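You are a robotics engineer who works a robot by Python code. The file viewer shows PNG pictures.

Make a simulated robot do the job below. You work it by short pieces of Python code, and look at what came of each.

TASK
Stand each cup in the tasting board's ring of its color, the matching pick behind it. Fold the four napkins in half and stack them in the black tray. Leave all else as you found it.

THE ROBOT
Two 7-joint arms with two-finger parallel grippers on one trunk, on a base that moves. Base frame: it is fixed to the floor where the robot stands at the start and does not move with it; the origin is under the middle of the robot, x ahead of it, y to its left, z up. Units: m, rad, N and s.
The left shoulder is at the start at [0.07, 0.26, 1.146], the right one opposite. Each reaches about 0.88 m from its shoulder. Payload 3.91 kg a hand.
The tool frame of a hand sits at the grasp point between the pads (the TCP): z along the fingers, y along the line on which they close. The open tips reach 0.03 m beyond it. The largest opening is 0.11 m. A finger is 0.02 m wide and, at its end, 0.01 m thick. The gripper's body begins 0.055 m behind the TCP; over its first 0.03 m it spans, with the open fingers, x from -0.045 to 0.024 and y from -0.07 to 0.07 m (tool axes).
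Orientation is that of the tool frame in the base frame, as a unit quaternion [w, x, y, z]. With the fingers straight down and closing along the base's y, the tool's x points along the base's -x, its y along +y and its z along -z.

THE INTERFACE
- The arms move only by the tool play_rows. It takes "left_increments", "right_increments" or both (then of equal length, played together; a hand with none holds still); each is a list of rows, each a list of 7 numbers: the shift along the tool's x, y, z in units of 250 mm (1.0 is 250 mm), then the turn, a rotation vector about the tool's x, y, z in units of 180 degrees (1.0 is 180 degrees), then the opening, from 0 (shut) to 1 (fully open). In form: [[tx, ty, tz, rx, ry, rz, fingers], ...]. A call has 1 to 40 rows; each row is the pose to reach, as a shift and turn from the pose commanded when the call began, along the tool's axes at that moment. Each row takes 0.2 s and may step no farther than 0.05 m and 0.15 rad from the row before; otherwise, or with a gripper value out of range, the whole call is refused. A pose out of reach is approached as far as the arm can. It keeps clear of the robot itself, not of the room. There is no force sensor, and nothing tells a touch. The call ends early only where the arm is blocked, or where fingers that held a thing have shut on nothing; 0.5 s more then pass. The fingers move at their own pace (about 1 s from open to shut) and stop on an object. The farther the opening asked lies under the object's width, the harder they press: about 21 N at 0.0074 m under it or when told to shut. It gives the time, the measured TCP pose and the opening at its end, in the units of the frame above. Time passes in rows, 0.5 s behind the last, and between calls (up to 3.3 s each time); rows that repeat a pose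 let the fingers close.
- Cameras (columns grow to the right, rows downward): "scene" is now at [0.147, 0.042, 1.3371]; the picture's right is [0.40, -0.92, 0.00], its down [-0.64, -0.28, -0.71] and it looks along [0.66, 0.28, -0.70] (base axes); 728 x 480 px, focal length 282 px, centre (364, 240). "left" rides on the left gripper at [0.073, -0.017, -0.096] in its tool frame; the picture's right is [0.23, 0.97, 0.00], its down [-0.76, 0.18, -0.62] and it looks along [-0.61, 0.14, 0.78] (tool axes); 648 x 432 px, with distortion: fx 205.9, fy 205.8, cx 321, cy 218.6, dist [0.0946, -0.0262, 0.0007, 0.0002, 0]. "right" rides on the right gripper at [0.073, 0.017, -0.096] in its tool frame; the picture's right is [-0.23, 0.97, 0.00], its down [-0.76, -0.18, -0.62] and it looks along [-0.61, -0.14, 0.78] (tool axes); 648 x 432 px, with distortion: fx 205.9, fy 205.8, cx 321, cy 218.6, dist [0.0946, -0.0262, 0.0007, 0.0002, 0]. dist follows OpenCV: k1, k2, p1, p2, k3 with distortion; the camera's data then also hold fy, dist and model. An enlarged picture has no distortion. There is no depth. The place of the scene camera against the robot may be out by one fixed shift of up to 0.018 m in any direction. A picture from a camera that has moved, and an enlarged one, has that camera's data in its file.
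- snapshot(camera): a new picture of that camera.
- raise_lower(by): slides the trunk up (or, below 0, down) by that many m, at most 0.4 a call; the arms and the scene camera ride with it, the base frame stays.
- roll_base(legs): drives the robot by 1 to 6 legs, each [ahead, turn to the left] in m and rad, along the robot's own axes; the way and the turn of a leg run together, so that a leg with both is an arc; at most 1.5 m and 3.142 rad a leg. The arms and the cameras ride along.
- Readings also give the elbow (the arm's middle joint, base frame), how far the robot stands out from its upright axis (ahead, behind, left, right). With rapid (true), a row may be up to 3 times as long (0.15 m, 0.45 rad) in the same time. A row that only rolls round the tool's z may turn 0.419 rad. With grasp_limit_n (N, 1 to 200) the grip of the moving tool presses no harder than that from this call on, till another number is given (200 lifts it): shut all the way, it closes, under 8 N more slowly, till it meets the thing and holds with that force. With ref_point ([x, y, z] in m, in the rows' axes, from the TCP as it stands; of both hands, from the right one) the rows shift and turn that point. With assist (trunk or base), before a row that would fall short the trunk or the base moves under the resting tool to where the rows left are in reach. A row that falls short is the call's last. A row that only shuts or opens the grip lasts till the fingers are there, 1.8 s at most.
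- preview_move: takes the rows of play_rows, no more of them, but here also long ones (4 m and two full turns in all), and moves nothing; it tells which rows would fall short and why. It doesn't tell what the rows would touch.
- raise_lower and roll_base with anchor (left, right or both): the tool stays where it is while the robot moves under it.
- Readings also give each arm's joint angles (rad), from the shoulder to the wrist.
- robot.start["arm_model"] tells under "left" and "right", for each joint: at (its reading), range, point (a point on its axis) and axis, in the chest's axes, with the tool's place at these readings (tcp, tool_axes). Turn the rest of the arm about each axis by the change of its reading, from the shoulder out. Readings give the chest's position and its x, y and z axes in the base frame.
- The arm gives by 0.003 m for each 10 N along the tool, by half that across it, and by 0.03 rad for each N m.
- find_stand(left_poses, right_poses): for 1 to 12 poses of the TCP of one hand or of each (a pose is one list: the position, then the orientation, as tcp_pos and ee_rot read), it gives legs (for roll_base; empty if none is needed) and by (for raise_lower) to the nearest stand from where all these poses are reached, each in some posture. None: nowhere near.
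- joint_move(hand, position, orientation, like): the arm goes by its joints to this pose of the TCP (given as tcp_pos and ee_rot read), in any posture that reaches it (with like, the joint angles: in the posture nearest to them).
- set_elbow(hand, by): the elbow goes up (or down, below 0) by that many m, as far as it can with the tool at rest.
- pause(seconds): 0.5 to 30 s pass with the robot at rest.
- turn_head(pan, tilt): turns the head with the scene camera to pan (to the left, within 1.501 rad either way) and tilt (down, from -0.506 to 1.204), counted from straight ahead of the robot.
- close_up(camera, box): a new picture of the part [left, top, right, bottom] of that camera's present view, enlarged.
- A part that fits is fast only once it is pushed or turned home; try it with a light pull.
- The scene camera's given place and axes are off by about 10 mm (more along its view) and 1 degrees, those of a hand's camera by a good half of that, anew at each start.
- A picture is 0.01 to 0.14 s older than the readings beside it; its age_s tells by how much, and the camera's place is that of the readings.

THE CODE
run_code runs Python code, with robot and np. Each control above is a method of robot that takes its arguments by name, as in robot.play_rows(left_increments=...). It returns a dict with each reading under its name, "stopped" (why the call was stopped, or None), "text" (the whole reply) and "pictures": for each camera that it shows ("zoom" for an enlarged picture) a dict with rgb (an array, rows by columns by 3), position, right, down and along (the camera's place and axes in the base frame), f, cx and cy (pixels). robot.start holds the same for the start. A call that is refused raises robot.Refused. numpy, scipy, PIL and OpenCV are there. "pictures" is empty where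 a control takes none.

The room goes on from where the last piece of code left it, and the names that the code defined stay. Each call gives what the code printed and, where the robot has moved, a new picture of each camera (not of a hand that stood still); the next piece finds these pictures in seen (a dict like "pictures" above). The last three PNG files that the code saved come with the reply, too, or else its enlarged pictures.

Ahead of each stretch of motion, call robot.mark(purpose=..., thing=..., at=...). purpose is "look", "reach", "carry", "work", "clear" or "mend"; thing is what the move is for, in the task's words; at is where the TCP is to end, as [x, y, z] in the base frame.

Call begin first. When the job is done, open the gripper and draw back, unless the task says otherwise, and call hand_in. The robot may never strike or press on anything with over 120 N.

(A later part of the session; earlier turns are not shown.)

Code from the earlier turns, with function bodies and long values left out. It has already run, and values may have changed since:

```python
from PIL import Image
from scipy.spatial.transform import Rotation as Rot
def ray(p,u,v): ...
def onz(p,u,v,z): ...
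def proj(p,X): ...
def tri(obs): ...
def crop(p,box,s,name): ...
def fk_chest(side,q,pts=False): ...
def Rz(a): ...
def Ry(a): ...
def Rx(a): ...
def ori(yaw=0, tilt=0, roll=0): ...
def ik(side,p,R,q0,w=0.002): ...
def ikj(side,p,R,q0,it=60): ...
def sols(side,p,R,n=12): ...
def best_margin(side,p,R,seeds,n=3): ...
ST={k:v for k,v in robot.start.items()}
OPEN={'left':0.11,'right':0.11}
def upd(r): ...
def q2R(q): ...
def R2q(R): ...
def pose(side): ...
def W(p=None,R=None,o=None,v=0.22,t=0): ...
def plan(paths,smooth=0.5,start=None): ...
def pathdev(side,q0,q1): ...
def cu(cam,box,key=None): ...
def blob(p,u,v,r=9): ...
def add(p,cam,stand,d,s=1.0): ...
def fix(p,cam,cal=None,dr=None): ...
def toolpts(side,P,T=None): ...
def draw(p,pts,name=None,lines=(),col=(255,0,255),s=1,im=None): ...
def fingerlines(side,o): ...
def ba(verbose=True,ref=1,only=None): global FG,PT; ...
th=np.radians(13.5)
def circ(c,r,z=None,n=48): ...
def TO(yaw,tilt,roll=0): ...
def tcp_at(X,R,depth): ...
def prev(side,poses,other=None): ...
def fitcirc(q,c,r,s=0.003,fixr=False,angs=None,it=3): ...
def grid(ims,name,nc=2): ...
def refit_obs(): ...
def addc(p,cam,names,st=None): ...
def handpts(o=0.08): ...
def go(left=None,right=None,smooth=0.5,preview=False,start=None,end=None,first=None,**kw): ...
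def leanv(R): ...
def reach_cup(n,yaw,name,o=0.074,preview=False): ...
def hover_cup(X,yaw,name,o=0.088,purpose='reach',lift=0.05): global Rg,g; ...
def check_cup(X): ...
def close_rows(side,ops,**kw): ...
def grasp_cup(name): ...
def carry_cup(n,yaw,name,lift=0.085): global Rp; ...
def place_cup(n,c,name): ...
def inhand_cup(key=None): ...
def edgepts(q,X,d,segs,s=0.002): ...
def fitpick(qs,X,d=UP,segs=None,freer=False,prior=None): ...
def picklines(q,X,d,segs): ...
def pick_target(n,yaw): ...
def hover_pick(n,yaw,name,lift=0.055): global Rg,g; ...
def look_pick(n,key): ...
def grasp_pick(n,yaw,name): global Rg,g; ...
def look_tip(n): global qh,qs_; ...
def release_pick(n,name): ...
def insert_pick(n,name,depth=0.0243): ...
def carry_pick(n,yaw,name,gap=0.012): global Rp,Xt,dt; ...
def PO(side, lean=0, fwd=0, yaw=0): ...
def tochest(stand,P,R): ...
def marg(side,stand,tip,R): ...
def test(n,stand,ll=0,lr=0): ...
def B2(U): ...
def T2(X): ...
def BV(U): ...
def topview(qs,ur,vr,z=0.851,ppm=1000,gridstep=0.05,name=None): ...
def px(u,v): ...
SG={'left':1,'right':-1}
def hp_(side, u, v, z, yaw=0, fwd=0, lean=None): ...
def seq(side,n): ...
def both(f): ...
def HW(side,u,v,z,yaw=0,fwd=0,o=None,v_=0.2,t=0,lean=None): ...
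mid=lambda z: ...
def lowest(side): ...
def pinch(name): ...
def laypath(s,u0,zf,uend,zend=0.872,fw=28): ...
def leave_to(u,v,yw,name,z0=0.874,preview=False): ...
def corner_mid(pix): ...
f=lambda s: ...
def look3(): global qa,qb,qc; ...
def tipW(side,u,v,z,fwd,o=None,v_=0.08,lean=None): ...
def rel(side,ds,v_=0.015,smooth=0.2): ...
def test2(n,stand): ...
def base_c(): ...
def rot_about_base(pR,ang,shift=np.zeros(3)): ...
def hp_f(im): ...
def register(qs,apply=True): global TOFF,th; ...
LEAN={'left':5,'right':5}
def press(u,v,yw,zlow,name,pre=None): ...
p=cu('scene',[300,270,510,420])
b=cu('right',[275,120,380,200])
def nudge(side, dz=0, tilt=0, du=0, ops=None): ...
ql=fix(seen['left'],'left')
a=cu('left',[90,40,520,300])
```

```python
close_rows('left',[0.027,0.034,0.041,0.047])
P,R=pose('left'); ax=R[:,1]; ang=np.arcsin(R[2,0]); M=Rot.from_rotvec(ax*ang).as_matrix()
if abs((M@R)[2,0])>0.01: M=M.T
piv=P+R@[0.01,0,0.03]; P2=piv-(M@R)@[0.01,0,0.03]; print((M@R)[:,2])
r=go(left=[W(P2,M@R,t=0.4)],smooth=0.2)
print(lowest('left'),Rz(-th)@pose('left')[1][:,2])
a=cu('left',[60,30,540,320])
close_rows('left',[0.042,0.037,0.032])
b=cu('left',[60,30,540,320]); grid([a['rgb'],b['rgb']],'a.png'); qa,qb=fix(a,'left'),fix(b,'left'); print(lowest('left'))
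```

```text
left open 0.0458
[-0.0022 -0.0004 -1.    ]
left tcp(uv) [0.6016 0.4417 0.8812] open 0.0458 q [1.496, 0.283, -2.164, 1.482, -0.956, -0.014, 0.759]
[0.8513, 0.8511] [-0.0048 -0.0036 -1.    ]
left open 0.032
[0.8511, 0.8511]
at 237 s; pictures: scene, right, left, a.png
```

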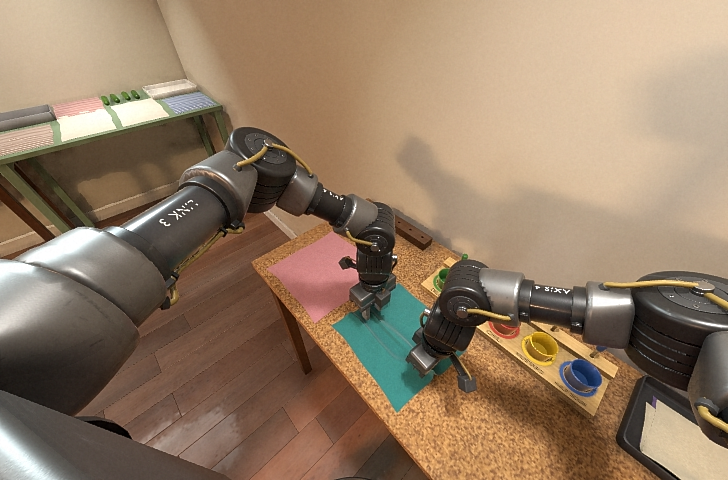

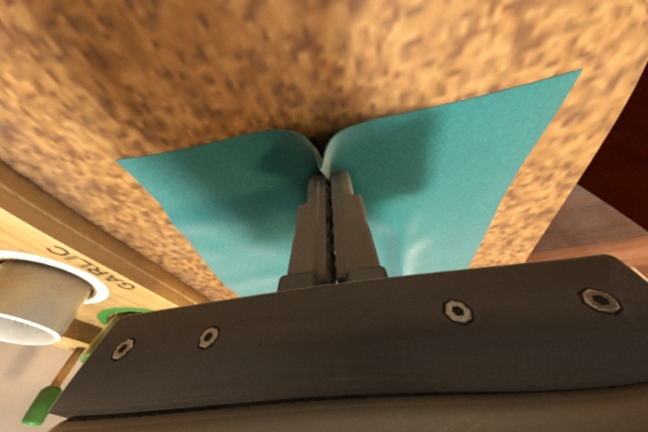

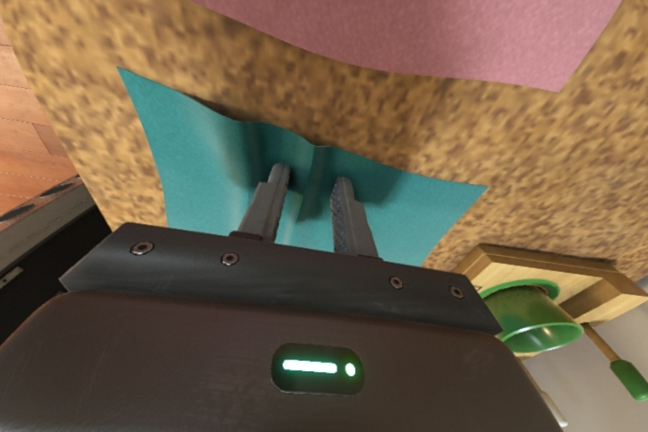

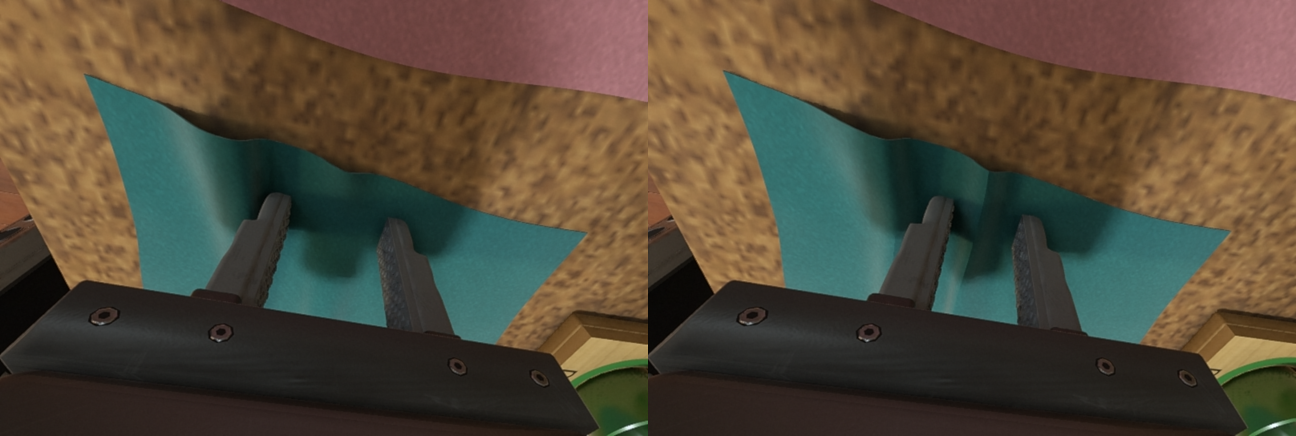

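```python
print(ST['right_opening'])
for q,pp in((qa,[(85,73),(588,233),(342,173)]),(qb,[(75,70),(582,231),(342,171)])): print([T2(onz(q,*p_,0.8505)) for p_ in pp])
qr=fix(seen['right'],'right'); print([T2(onz(qr,*p_,0.8505)) for p_ in[(582,69),(116,160)]])
p=cu('scene',[300,270,510,420]); a=cu('left',[230,100,400,213]); grid([p['rgb'],topview([fix(p,'scene')],(0.45,0.76),(0.19,0.52),ppm=1550)[0],a['rgb']],'a.png')
```

```text
0.0018
[array([0.5009, 0.4856, 0.8505]), array([0.7303, 0.461 , 0.8505]), array([0.6007, 0.4672, 0.8505])]
[array([0.5004, 0.4853, 0.8505]), array([0.7293, 0.4609, 0.8505]), array([0.6029, 0.4676, 0.8505])]
[array([0.479 , 0.2353, 0.8505]), array([0.7014, 0.2138, 0.8505])]
at 237 s; pictures: a.png
```

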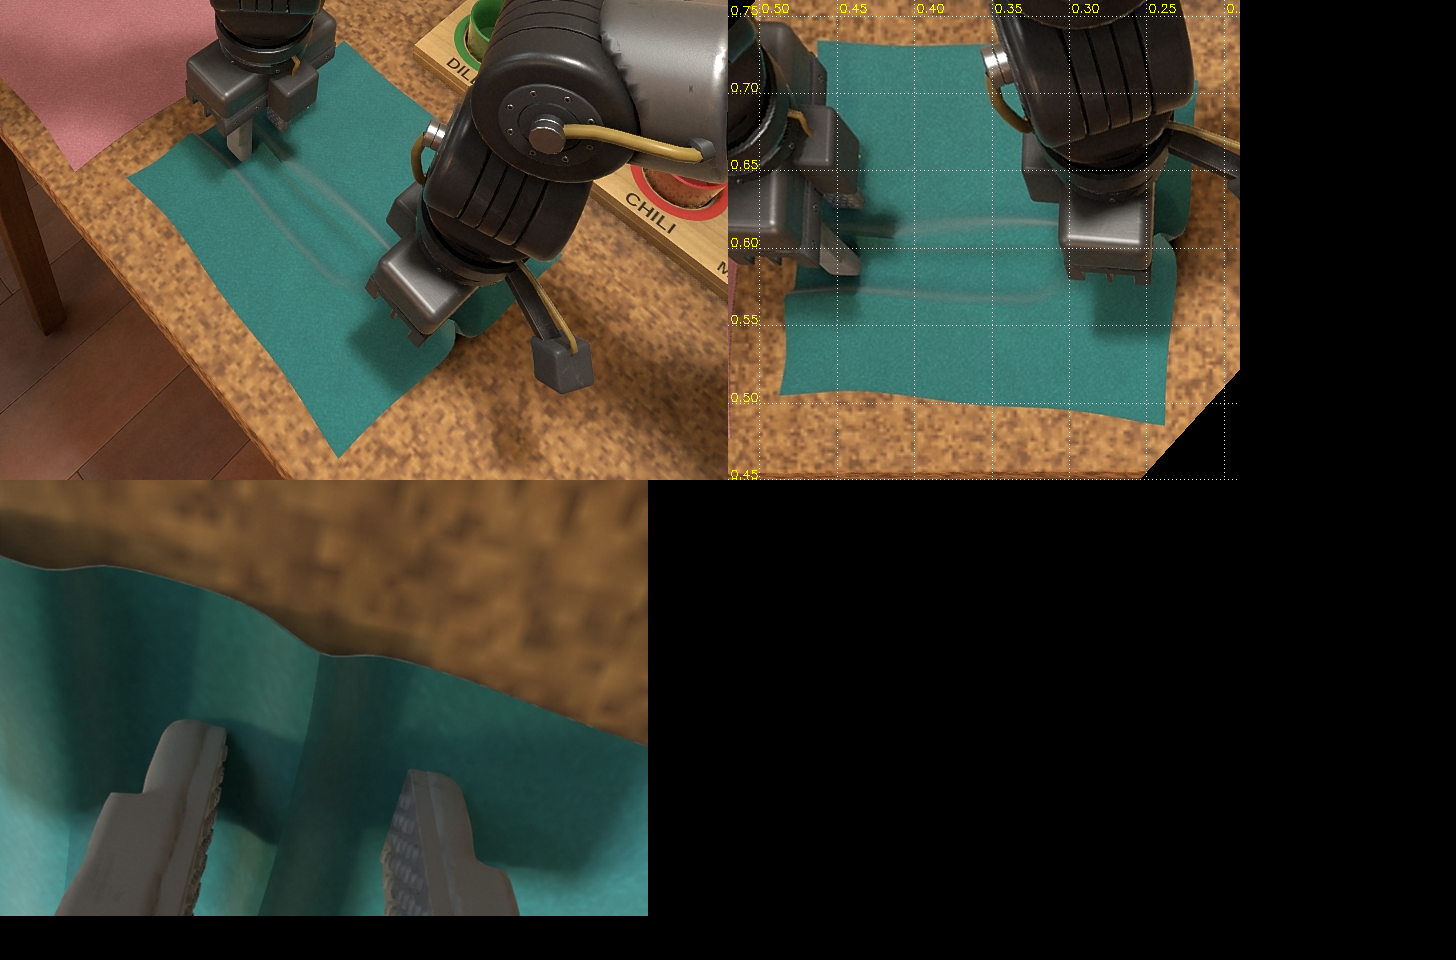

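```python
close_rows('left',[0.040,0.048,0.056])
a=cu('left',[60,30,540,320])
close_rows('left',[0.051,0.046,0.041,0.036,0.031])
b=cu('left',[60,30,540,320]); grid([a['rgb'],b['rgb']],'a.png'); qa,qb=fix(a,'left'),fix(b,'left'); print(lowest('left'),T2(pose('left')[0]))
```

```text
left open 0.0554
left open 0.0304
[0.851, 0.8511] [0.6034 0.4414 0.8811]
at 241 s; pictures: scene, a.png
```

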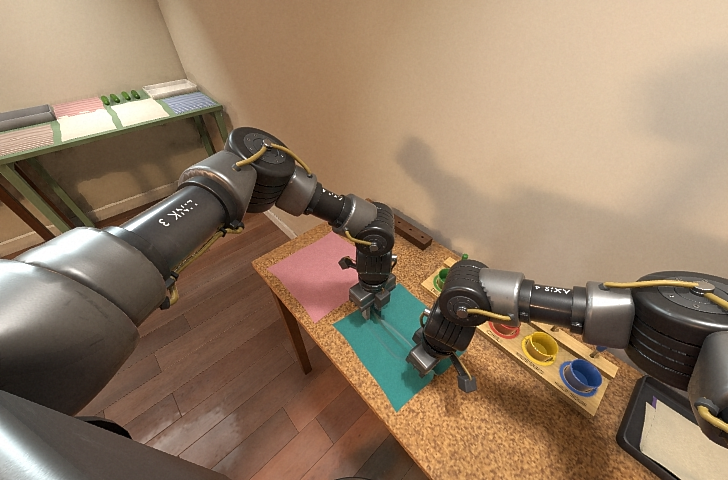

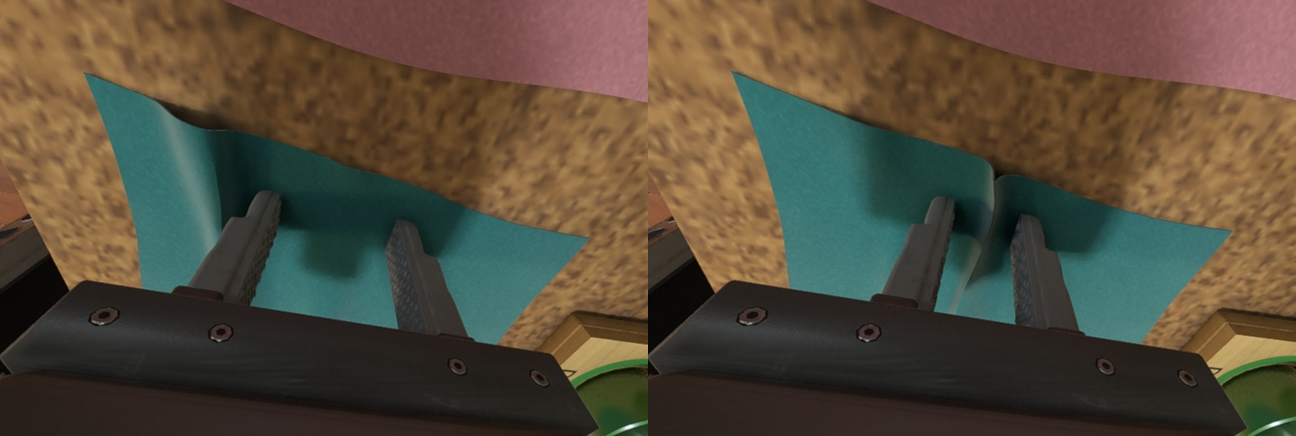

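```python
close_rows('left',[0.039,0.047,0.052])
P,R=pose('left')
def relrows(side,ds,ops):
    P,R=pose(side); rows=[np.r_[R.T@BV(d)/0.25,0,0,0,o/0.11].tolist() for d,o in zip(ds,ops)]
    r=upd(robot.play_rows(**{side+'_increments':rows})); OPEN[side]=ops[-1]; print(side,'open',ST[side+'_opening'],T2(pose(side)[0]),lowest(side)); return r
relrows('left',[[0,0,0.005],[0,0,0.009],[0.002,0.004,0.009],[0.003,0.008,0.008],[0.003,0.008,0.004],[0.003,0.008,0.0008]],[0.052,0.052,0.046,0.046,0.046,0.046])
a=cu('left',[60,30,540,320])
close_rows('left',[0.041,0.036,0.031,0.026,0.021])
b=cu('left',[60,30,540,320]); grid([a['rgb'],b['rgb']],'a.png'); qa,qb=fix(a,'left'),fix(b,'left'); print(lowest('left'),T2(pose('left')[0]))
```

```text
left open 0.0515
left open 0.0463 [0.6054 0.4502 0.8812] [0.8512, 0.8511]
left open 0.0211
[0.8511, 0.8511] [0.6066 0.4498 0.8811]
at 247 s; pictures: scene, left, a.png
```

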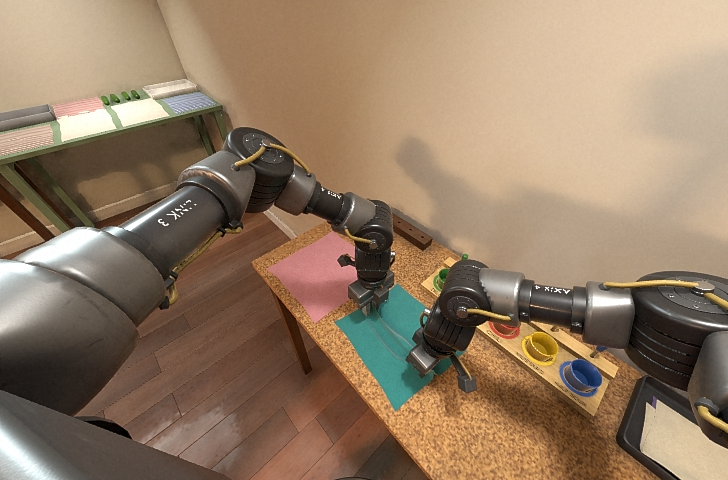

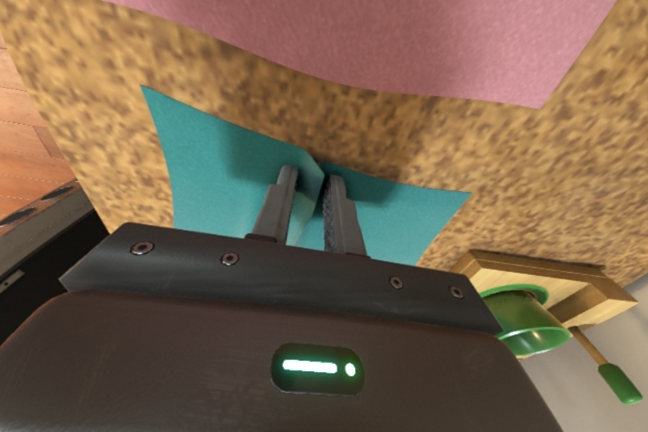

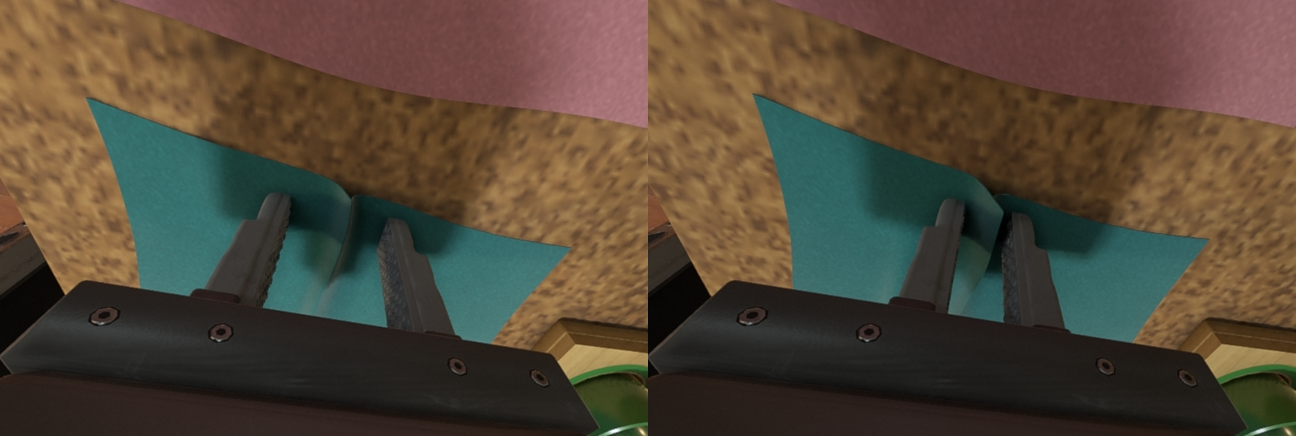

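```python
for q,pp in((qa,[(86,97),(573,248)]),(qb,[(104,93),(561,240)])):
    X=[T2(onz(q,*p_,0.8505)) for p_ in pp]; print(X,(X[0]+X[1])/2,np.linalg.norm(X[0]-X[1]))
qr=fix(robot.snapshot(camera='right')['pictures']['right'],'right')
p=cu('scene',[300,270,510,420]); a=cu('left',[255,120,375,200]); grid([p['rgb'],topview([fix(p,'scene')],(0.45,0.76),(0.19,0.52),ppm=1550)[0],a['rgb'],qr['rgb']],'a.png')
```

```text
[array([0.5029, 0.4863, 0.8505]), array([0.733 , 0.4595, 0.8505])] [0.618  0.4729 0.8505] 0.23171591093987998
[array([0.5112, 0.4882, 0.8505]), array([0.7249, 0.4625, 0.8505])] [0.6181 0.4754 0.8505] 0.21527394231385086
at 247 s; pictures: a.png
```

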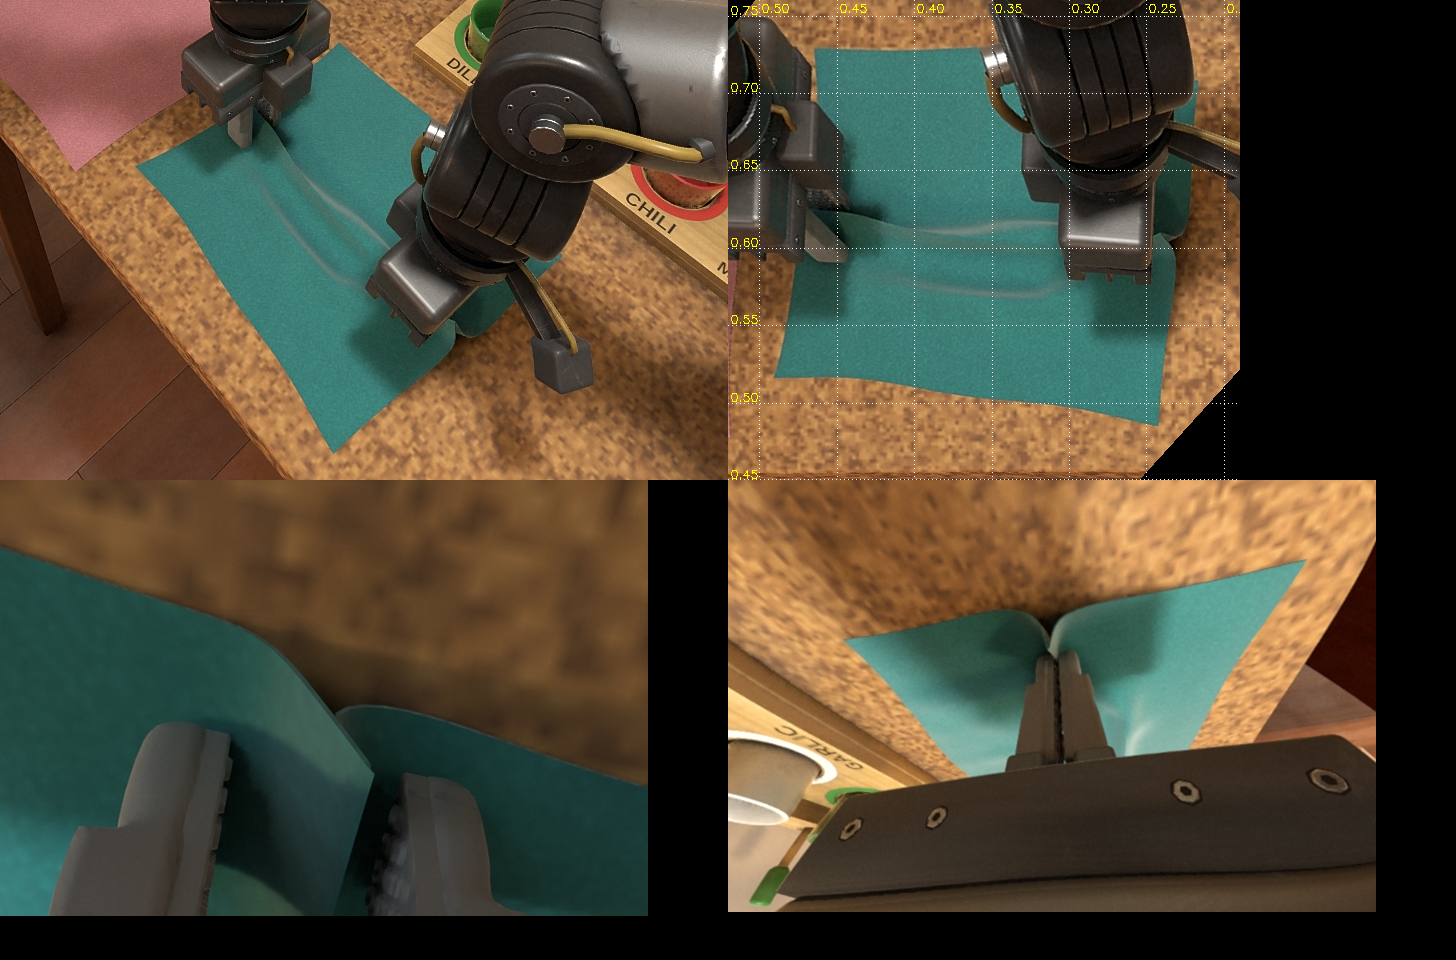

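```python
LEAN['left']=10
Rl=PO('left',10,0,-4.0)
def tW(u,v,z,R,o=None,v_=0.08): return W(B2([u,v,z])-R[:,2]*0.03,R,o,v_)
robot.mark(purpose='mend',thing='teal napkin (pinch anew on its middle line)',at=tW(0.603,0.400,0.852,Rl)['p'].tolist())
close_rows('left',[0.030,0.038])
r=go(left=[tW(0.606,0.449,0.874,pose('left')[1],v_=0.05),tW(0.604,0.402,0.882,Rl,0.042)],smooth=0.4)
p=cu('scene',[300,270,510,420]); a=cu('left',[200,70,440,230]); qa,qc=fix(a,'left'),fix(p,'scene'); grid([p['rgb'],topview([qc],(0.45,0.76),(0.19,0.52),ppm=1550)[0],a['rgb'],topview([qa],(0.52,0.70),(0.33,0.52),ppm=2600,gridstep=0.02)[0]],'a.png')
```

```text
left open 0.0374
left tcp(uv) [0.6058 0.4071 0.909 ] open 0.0424 q [1.527, 0.319, -2.103, 1.531, -0.911, 0.115, 0.74]
at 250 s; pictures: scene, left, a.png
```

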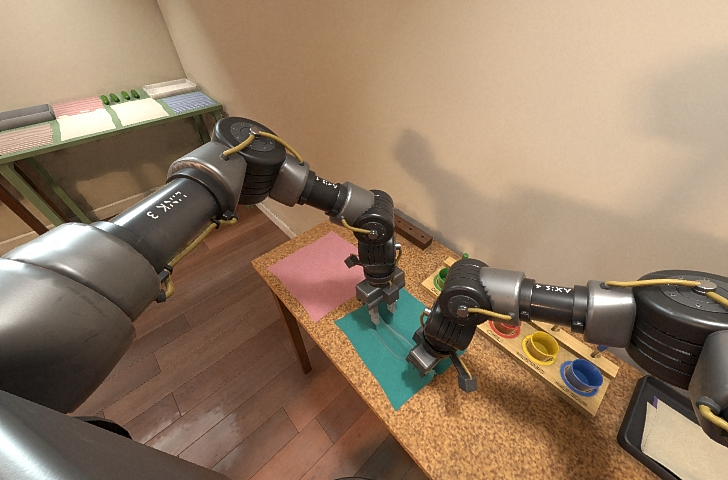

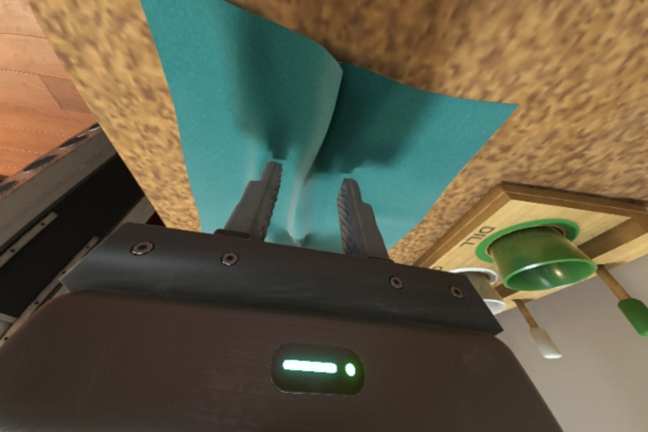

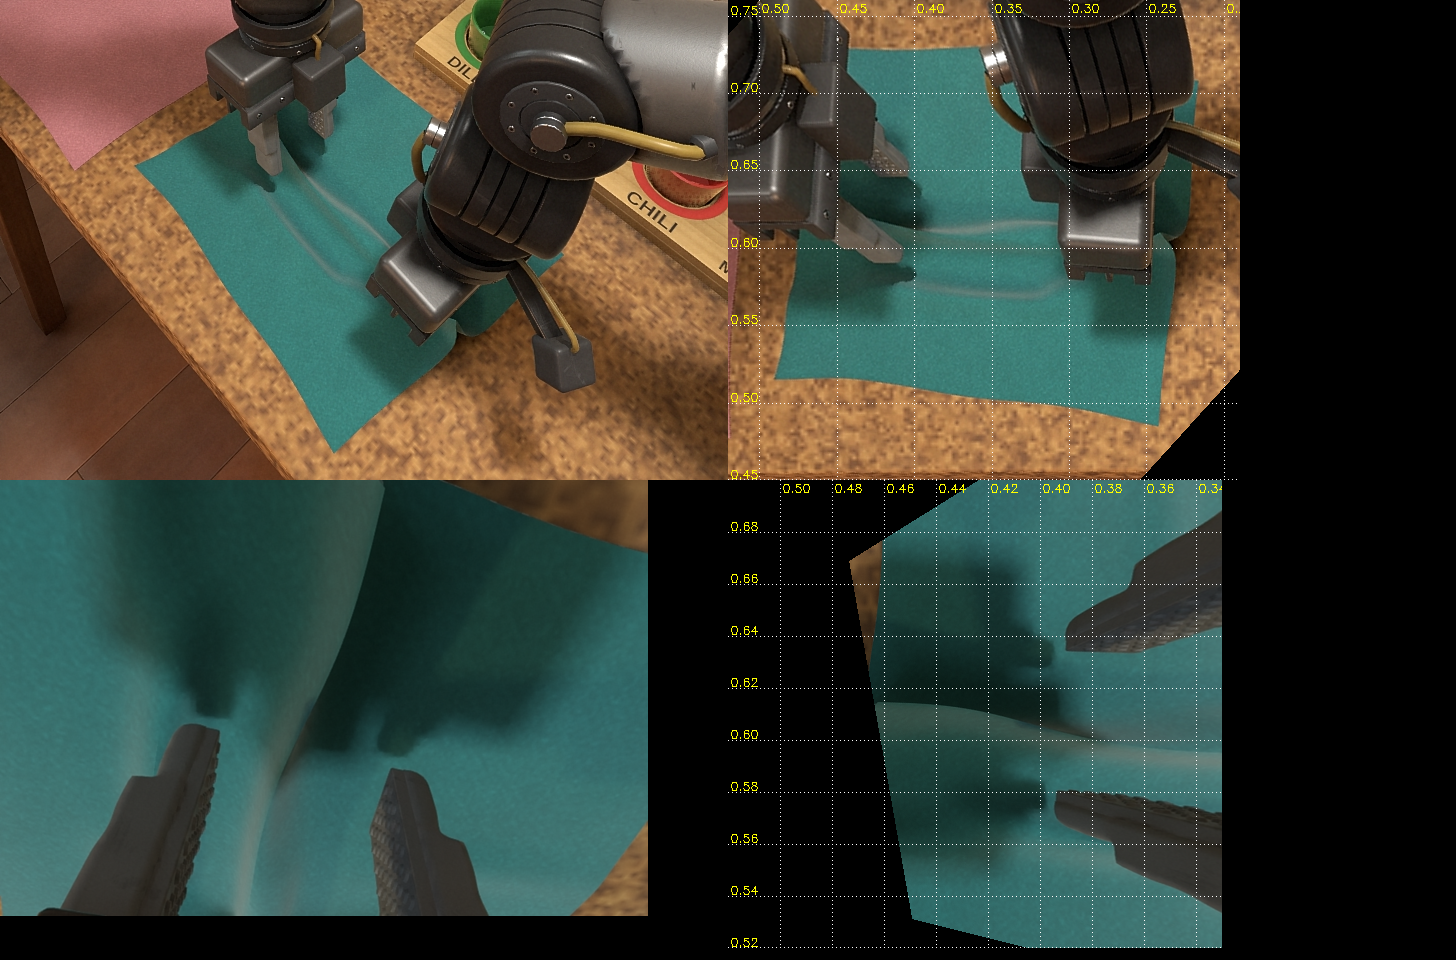

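```python
for s in SG: P,R=pose(s); print(s,'tips',T2(P+R[:,2]*0.03),ST[s+'_opening'],lowest(s))
a=cu('left',[120,40,540,320]);b=cu('right',[110,40,530,320]);c=cu('scene',[260,200,500,358]); grid([a['rgb'],b['rgb'],c['rgb']],'a.png')
qa,qb,qc=fix(a,'left'),fix(b,'right'),fix(c,'scene')
```

```text
left tips [0.6052 0.4018 0.8795] 0.0424 [0.8779, 0.8776]
right tips [0.5945 0.2628 0.8517] 0.0018 [0.8508, 0.8508]
at 250 s; pictures: a.png
```

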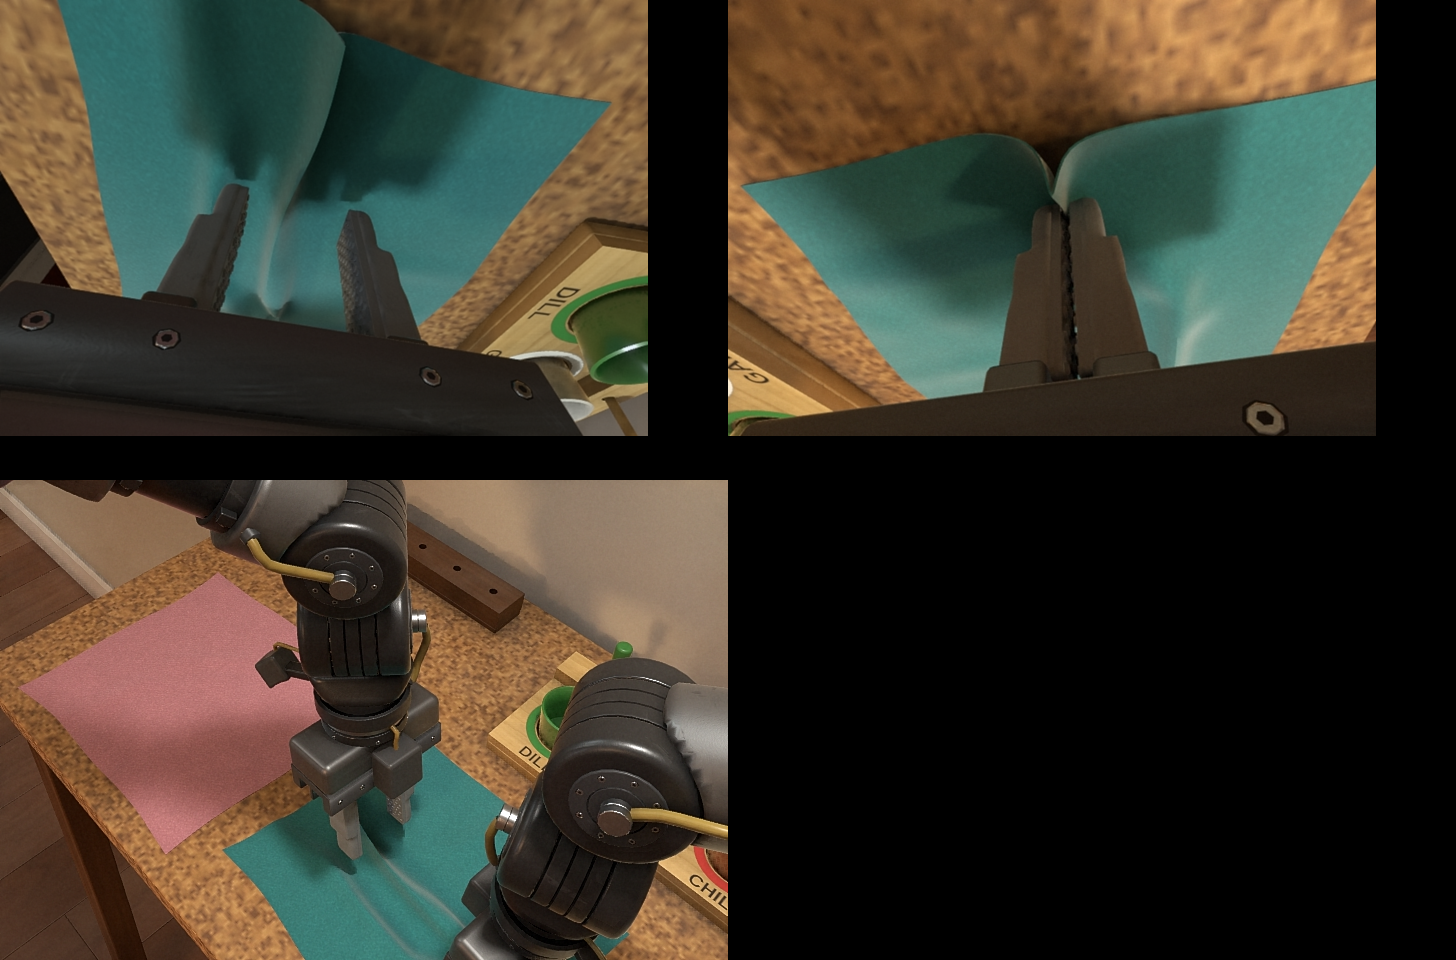

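```python
a=cu('left',[110,30,540,317]);qa=fix(a,'left')
t1=topview([qa],(0.46,0.76),(0.2,0.52),z=0.851,ppm=2200)[0]
t2=topview([qc],(0.46,0.76),(0.2,0.52),z=0.851,ppm=2200)[0]
grid([t1,t2],'a.png')
a2=cu('left',[220,50,400,290]); Image.fromarray(a2['rgb']).save('b.png')
```

```text
at 250 s; pictures: a.png, b.png
```

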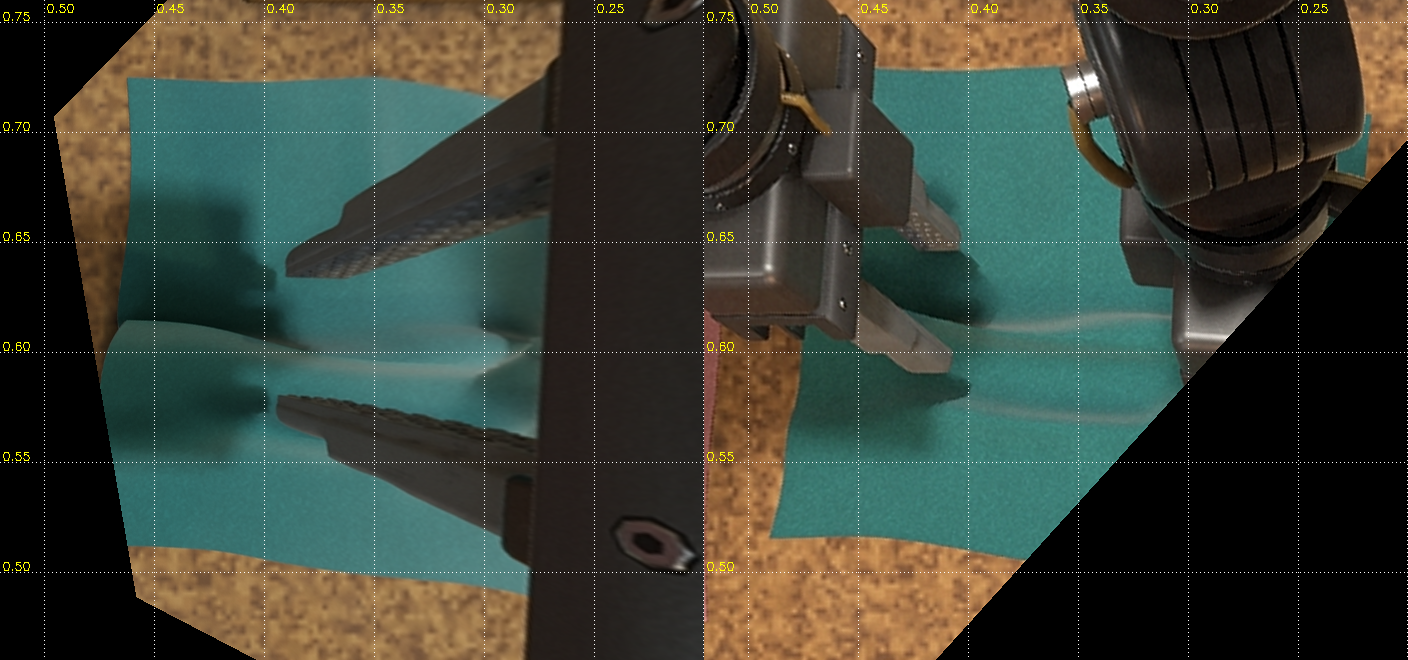

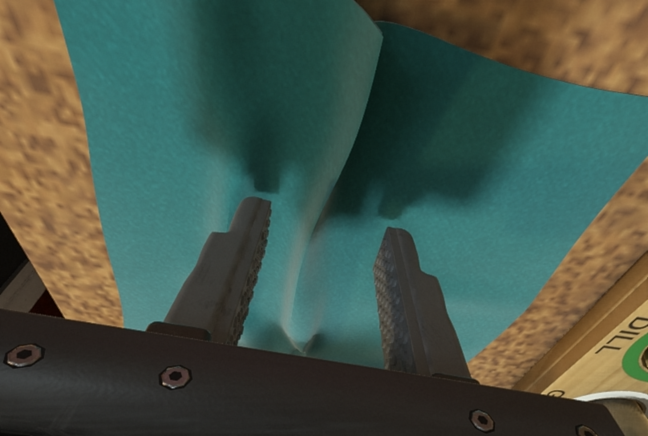

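```python
Rl=PO('left',10,-1.5,-4.0)
zl=0.8488+0.01*np.sin(np.radians(10))+0.0005
robot.mark(purpose='mend',thing='teal napkin',at=(B2([0.605,0.399,zl])-Rl[:,2]*0.03).tolist())
r=go(left=[tW(0.605,0.399,zl+0.009,Rl,v_=0.05),tW(0.605,0.399,zl,Rl,v_=0.02)],smooth=0.4)
print(lowest('left'),lowest('right'))
def tv(name='a.png'):
    a=cu('left',[70,10,580,350]);q=fix(a,'left')
    return topview([q],(0.46,0.76),(0.27,0.52),z=0.851,ppm=2200,gridstep=0.02)[0],a['rgb']
t1,i1=tv()
robot.mark(purpose='work',thing='teal napkin',at=list(ST['left_tcp_pos']))
close_rows('left',[0.037,0.032,0.027,0.022],grasp_limit_n=200)
t2,i2=tv(); grid([t1,t2],'a.png'); grid([i1,i2],'b.png'); print(lowest('left'))
```

```text
left tcp(uv) [0.606  0.4049 0.8826] open 0.0424 q [1.475, 0.291, -2.115, 1.461, -0.894, 0.112, 0.71]
[0.8517, 0.8509] [0.8508, 0.8508]
left open 0.0221
[0.8514, 0.8509]
at 253 s; pictures: scene, left, a.png, b.png
```

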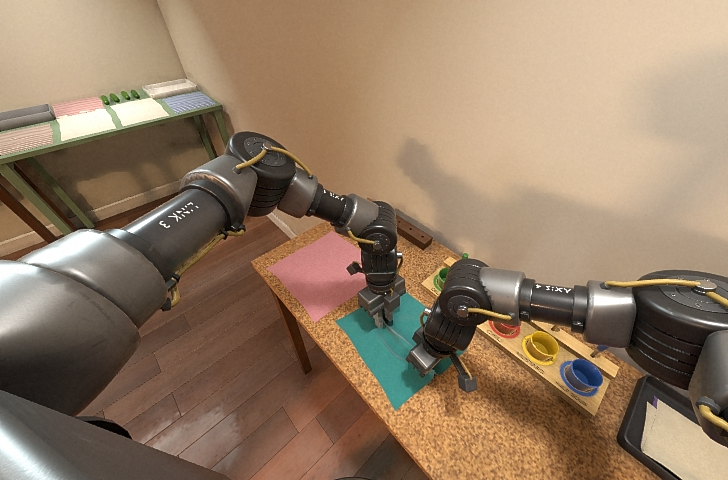

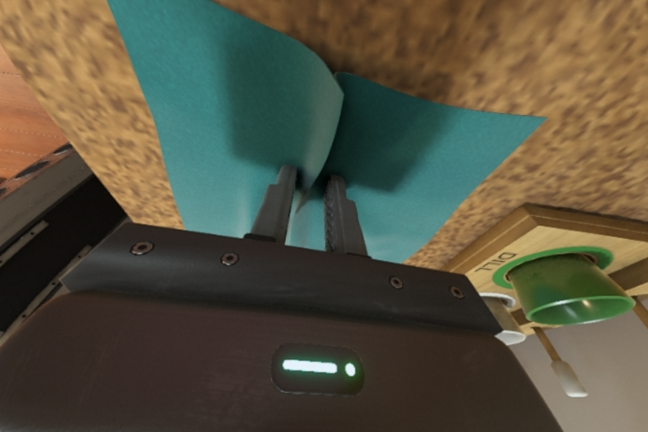

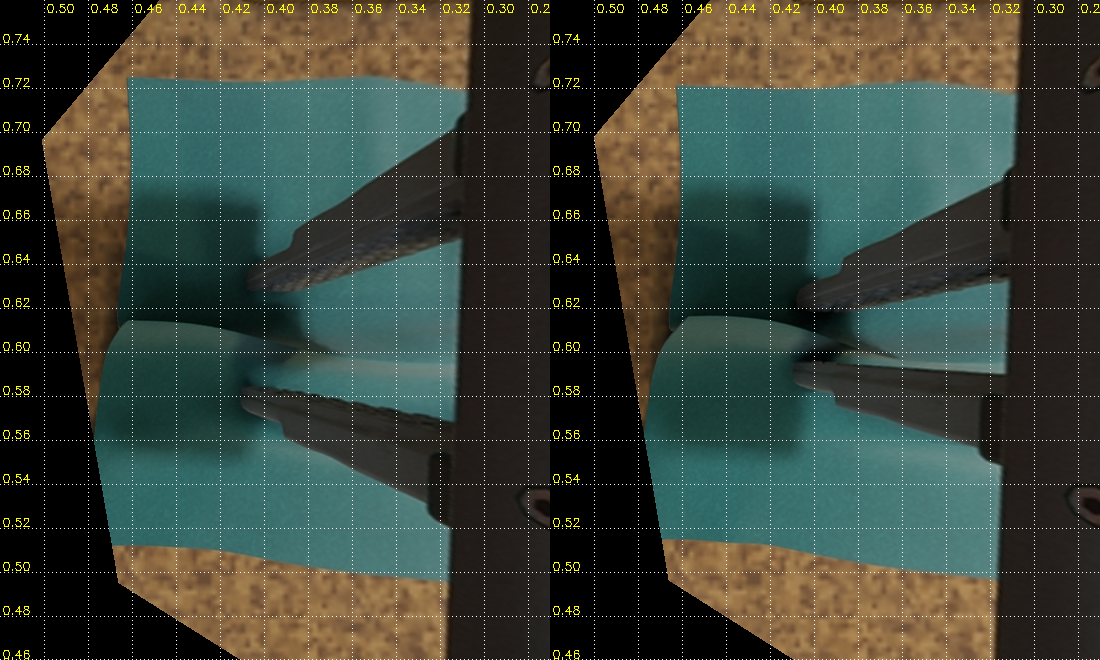

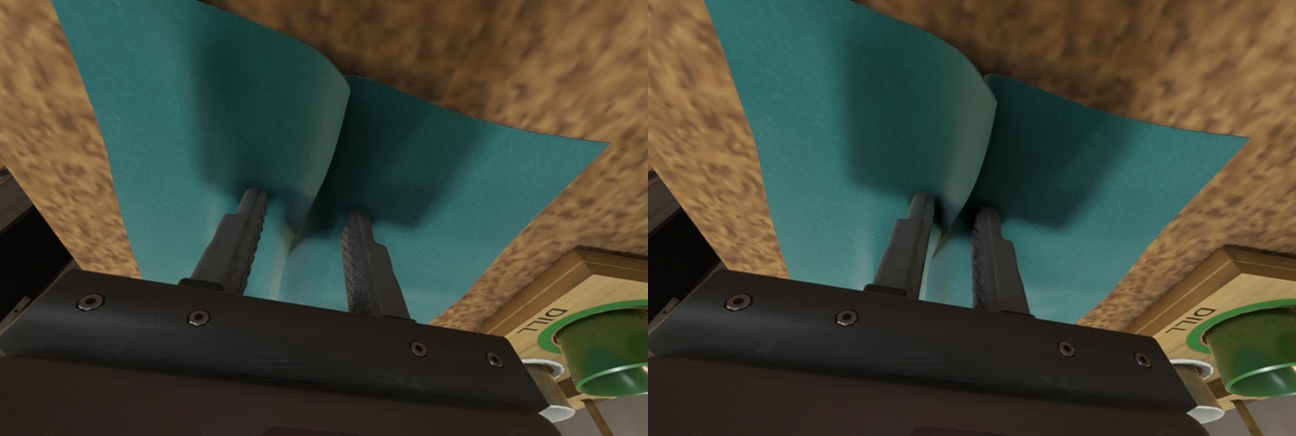

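```python
robot.mark(purpose='mend',thing='teal napkin',at=(B2([0.6165,0.398,zl])-Rl[:,2]*0.03).tolist())
r=go(left=[tW(0.605,0.399,zl+0.006,Rl,v_=0.03),tW(0.6165,0.398,zl+0.007,Rl,o=0.044,v_=0.025)],smooth=0.3,end=0.044)
r=go(left=[tW(0.6165,0.398,zl,Rl,v_=0.02)],smooth=0.3)
print(lowest('left'))
t1,i1=tv()
robot.mark(purpose='work',thing='teal napkin',at=list(ST['left_tcp_pos']))
close_rows('left',[0.039,0.034,0.029,0.024],grasp_limit_n=200)
t2,i2=tv(); grid([t1,t2],'a.png'); grid([i1,i2],'b.png'); print(lowest('left'))
```

```text
left tcp(uv) [0.6163 0.4029 0.8857] open 0.0437 q [1.477, 0.267, -2.11, 1.414, -0.908, 0.148, 0.693]
left tcp(uv) [0.6173 0.4035 0.8829] open 0.0432 q [1.471, 0.258, -2.114, 1.396, -0.909, 0.154, 0.688]
[0.8523, 0.851]
left open 0.0234
[0.8516, 0.851]
at 257 s; pictures: scene, left, a.png, b.png
```

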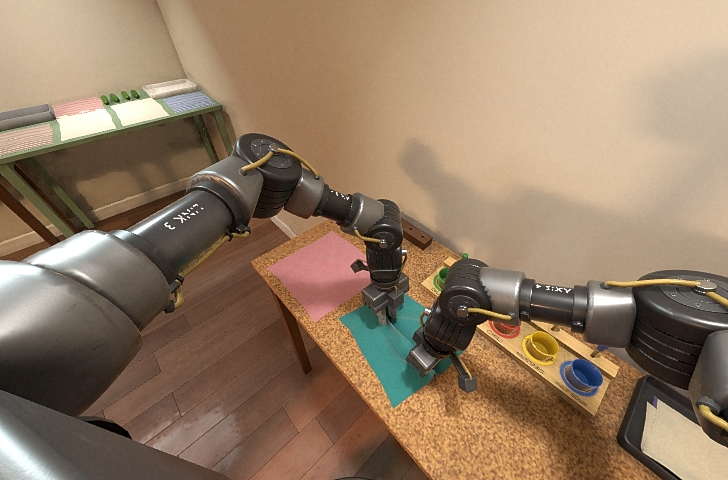

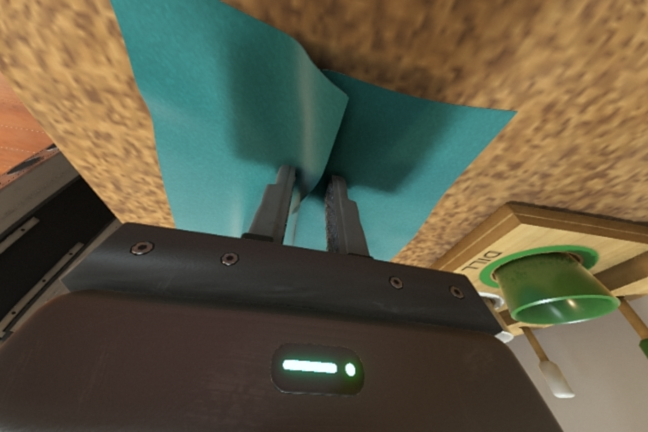

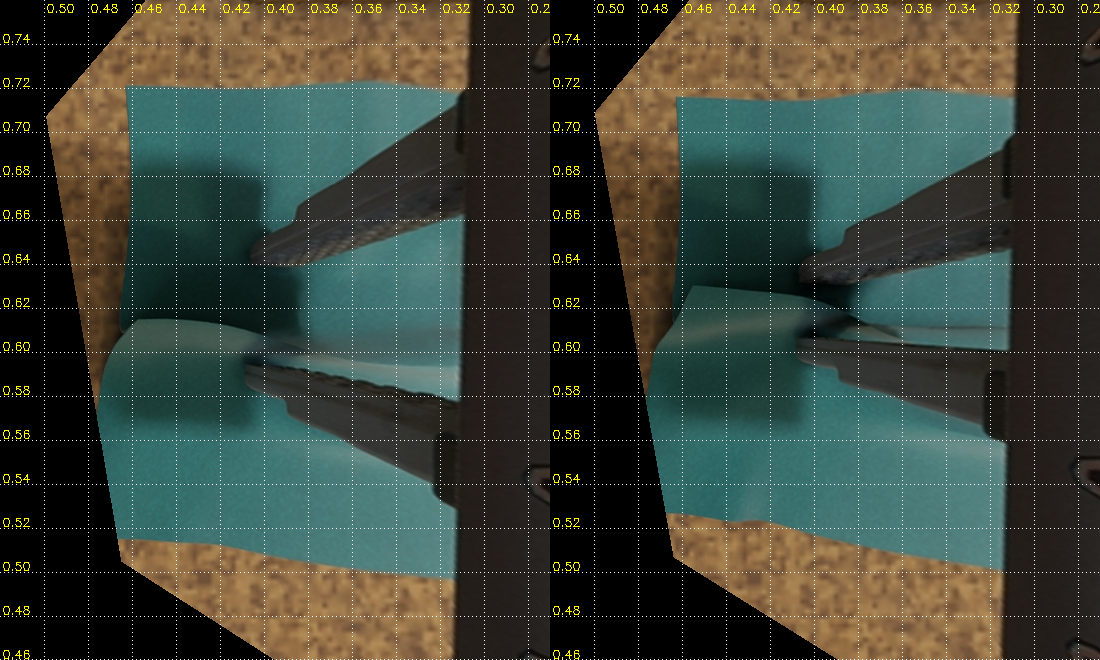

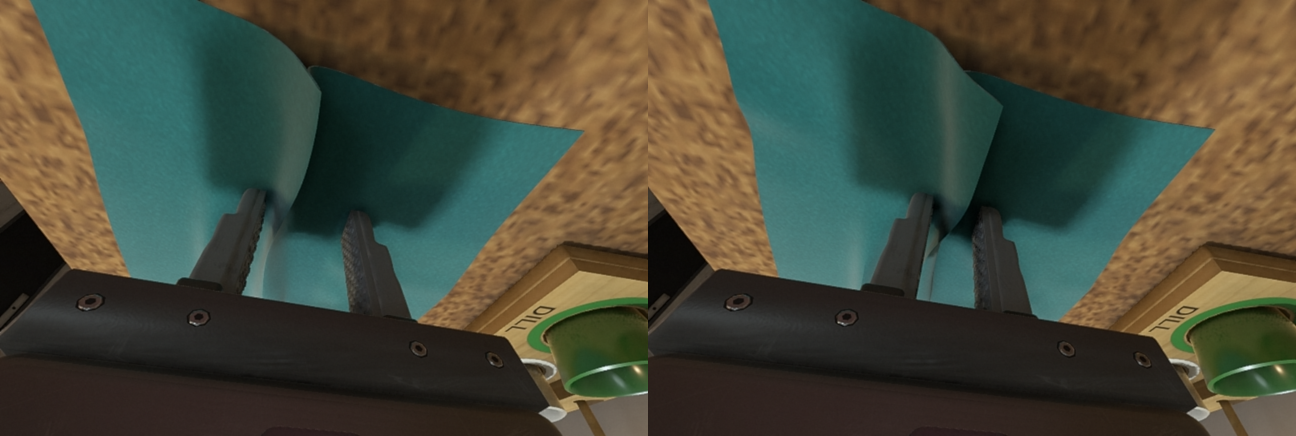

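```python
rows=[[0,-(0.024-o)/2/0.25,0.0003/0.25,0,0,0,o/0.11] for o in (0.020,0.016,0.0125)]
r=upd(robot.play_rows(left_increments=rows)); OPEN['left']=0.0125; print(ST['left_opening'],lowest('left'))
t2,i2=tv(); c=cu('scene',[330,280,450,359]); a=cu('left',[250,50,400,250])
grid([t2,a['rgb']],'a.png'); Image.fromarray(c['rgb']).save('b.png')
```

```text
0.012 [0.8514, 0.8511]
at 258 s; pictures: scene, left, a.png, b.png
```

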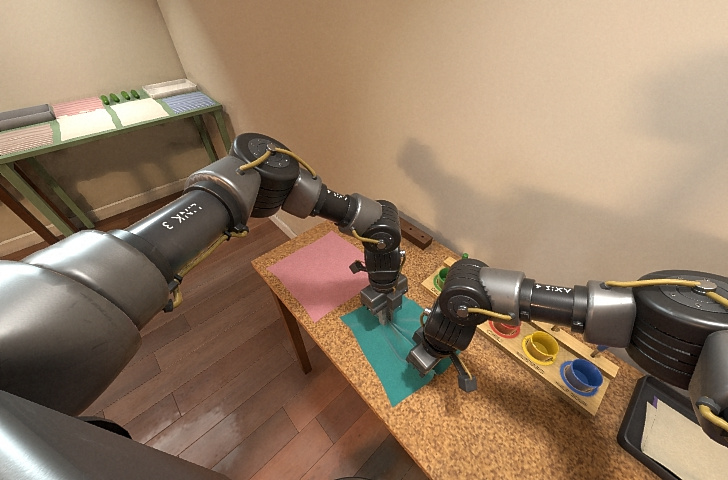

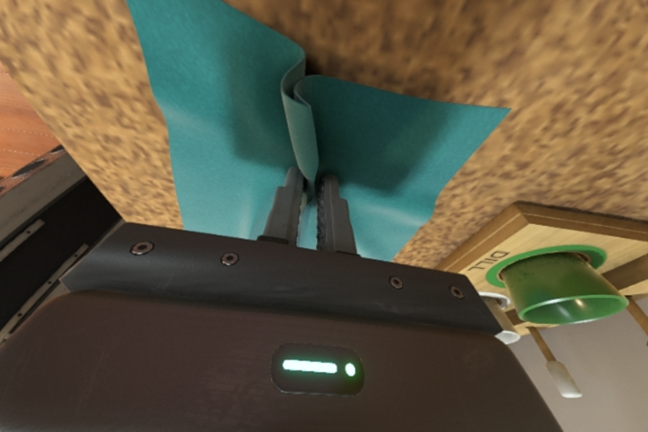

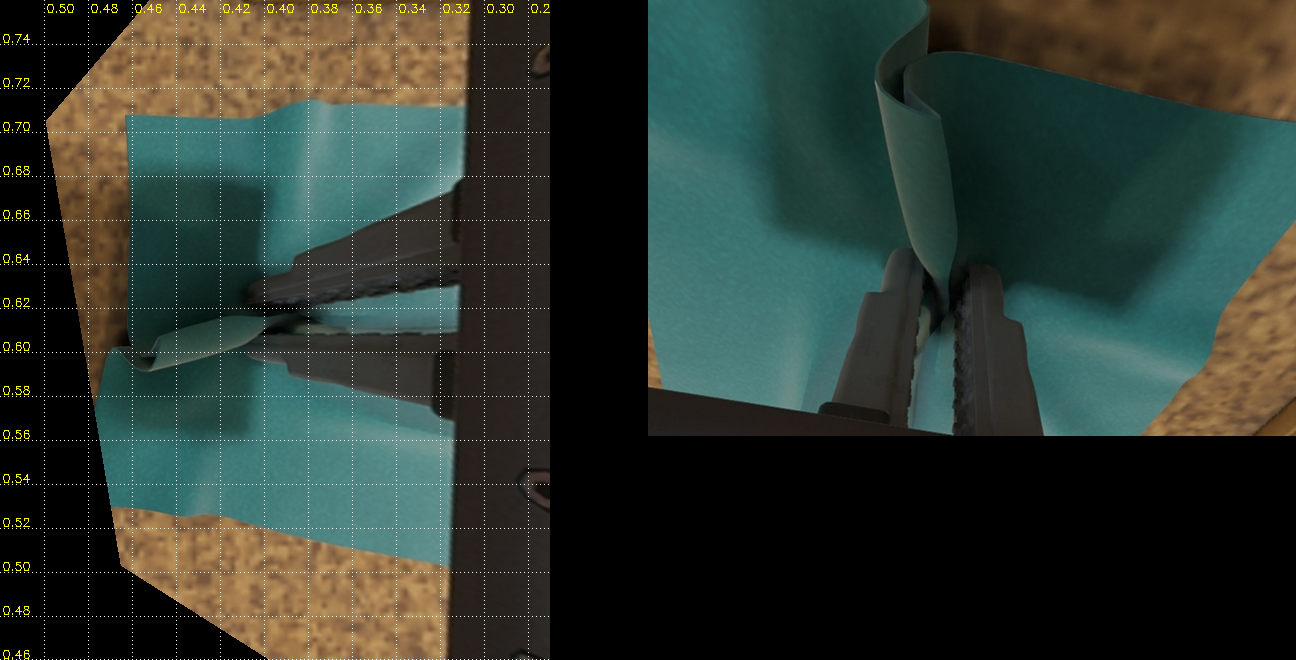

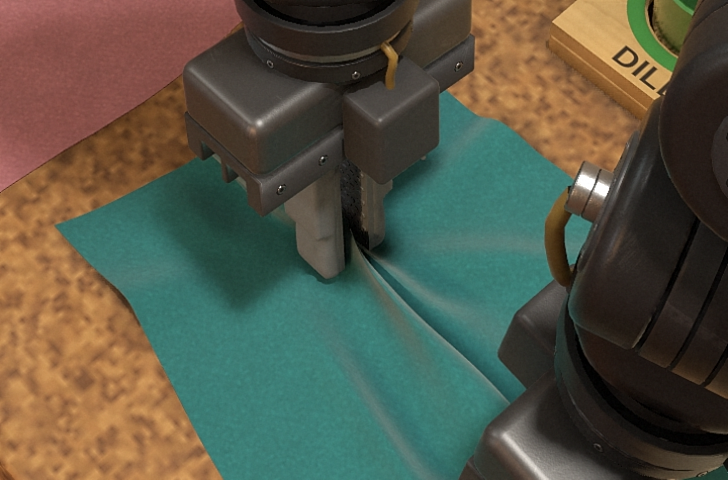

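```python
close_rows('left',[0.008,0.004,0.0],grasp_limit_n=200); print(lowest('left'))
t2,i2=tv(); c=cu('scene',[330,280,450,359]); a=cu('left',[250,50,400,250])
grid([t2,a['rgb']],'a.png'); Image.fromarray(c['rgb']).save('b.png')
for s in SG: P,R=pose(s); print(s,'tips',T2(P+R[:,2]*0.03),ST[s+'_opening'],lowest(s))
```

```text
left open 0.0023
[0.8513, 0.8512]
left tips [0.6124 0.3984 0.853 ] 0.0023 [0.8513, 0.8512]
right tips [0.5946 0.2629 0.8517] 0.0018 [0.8508, 0.8508]
at 260 s; pictures: scene, left, a.png, b.png
```

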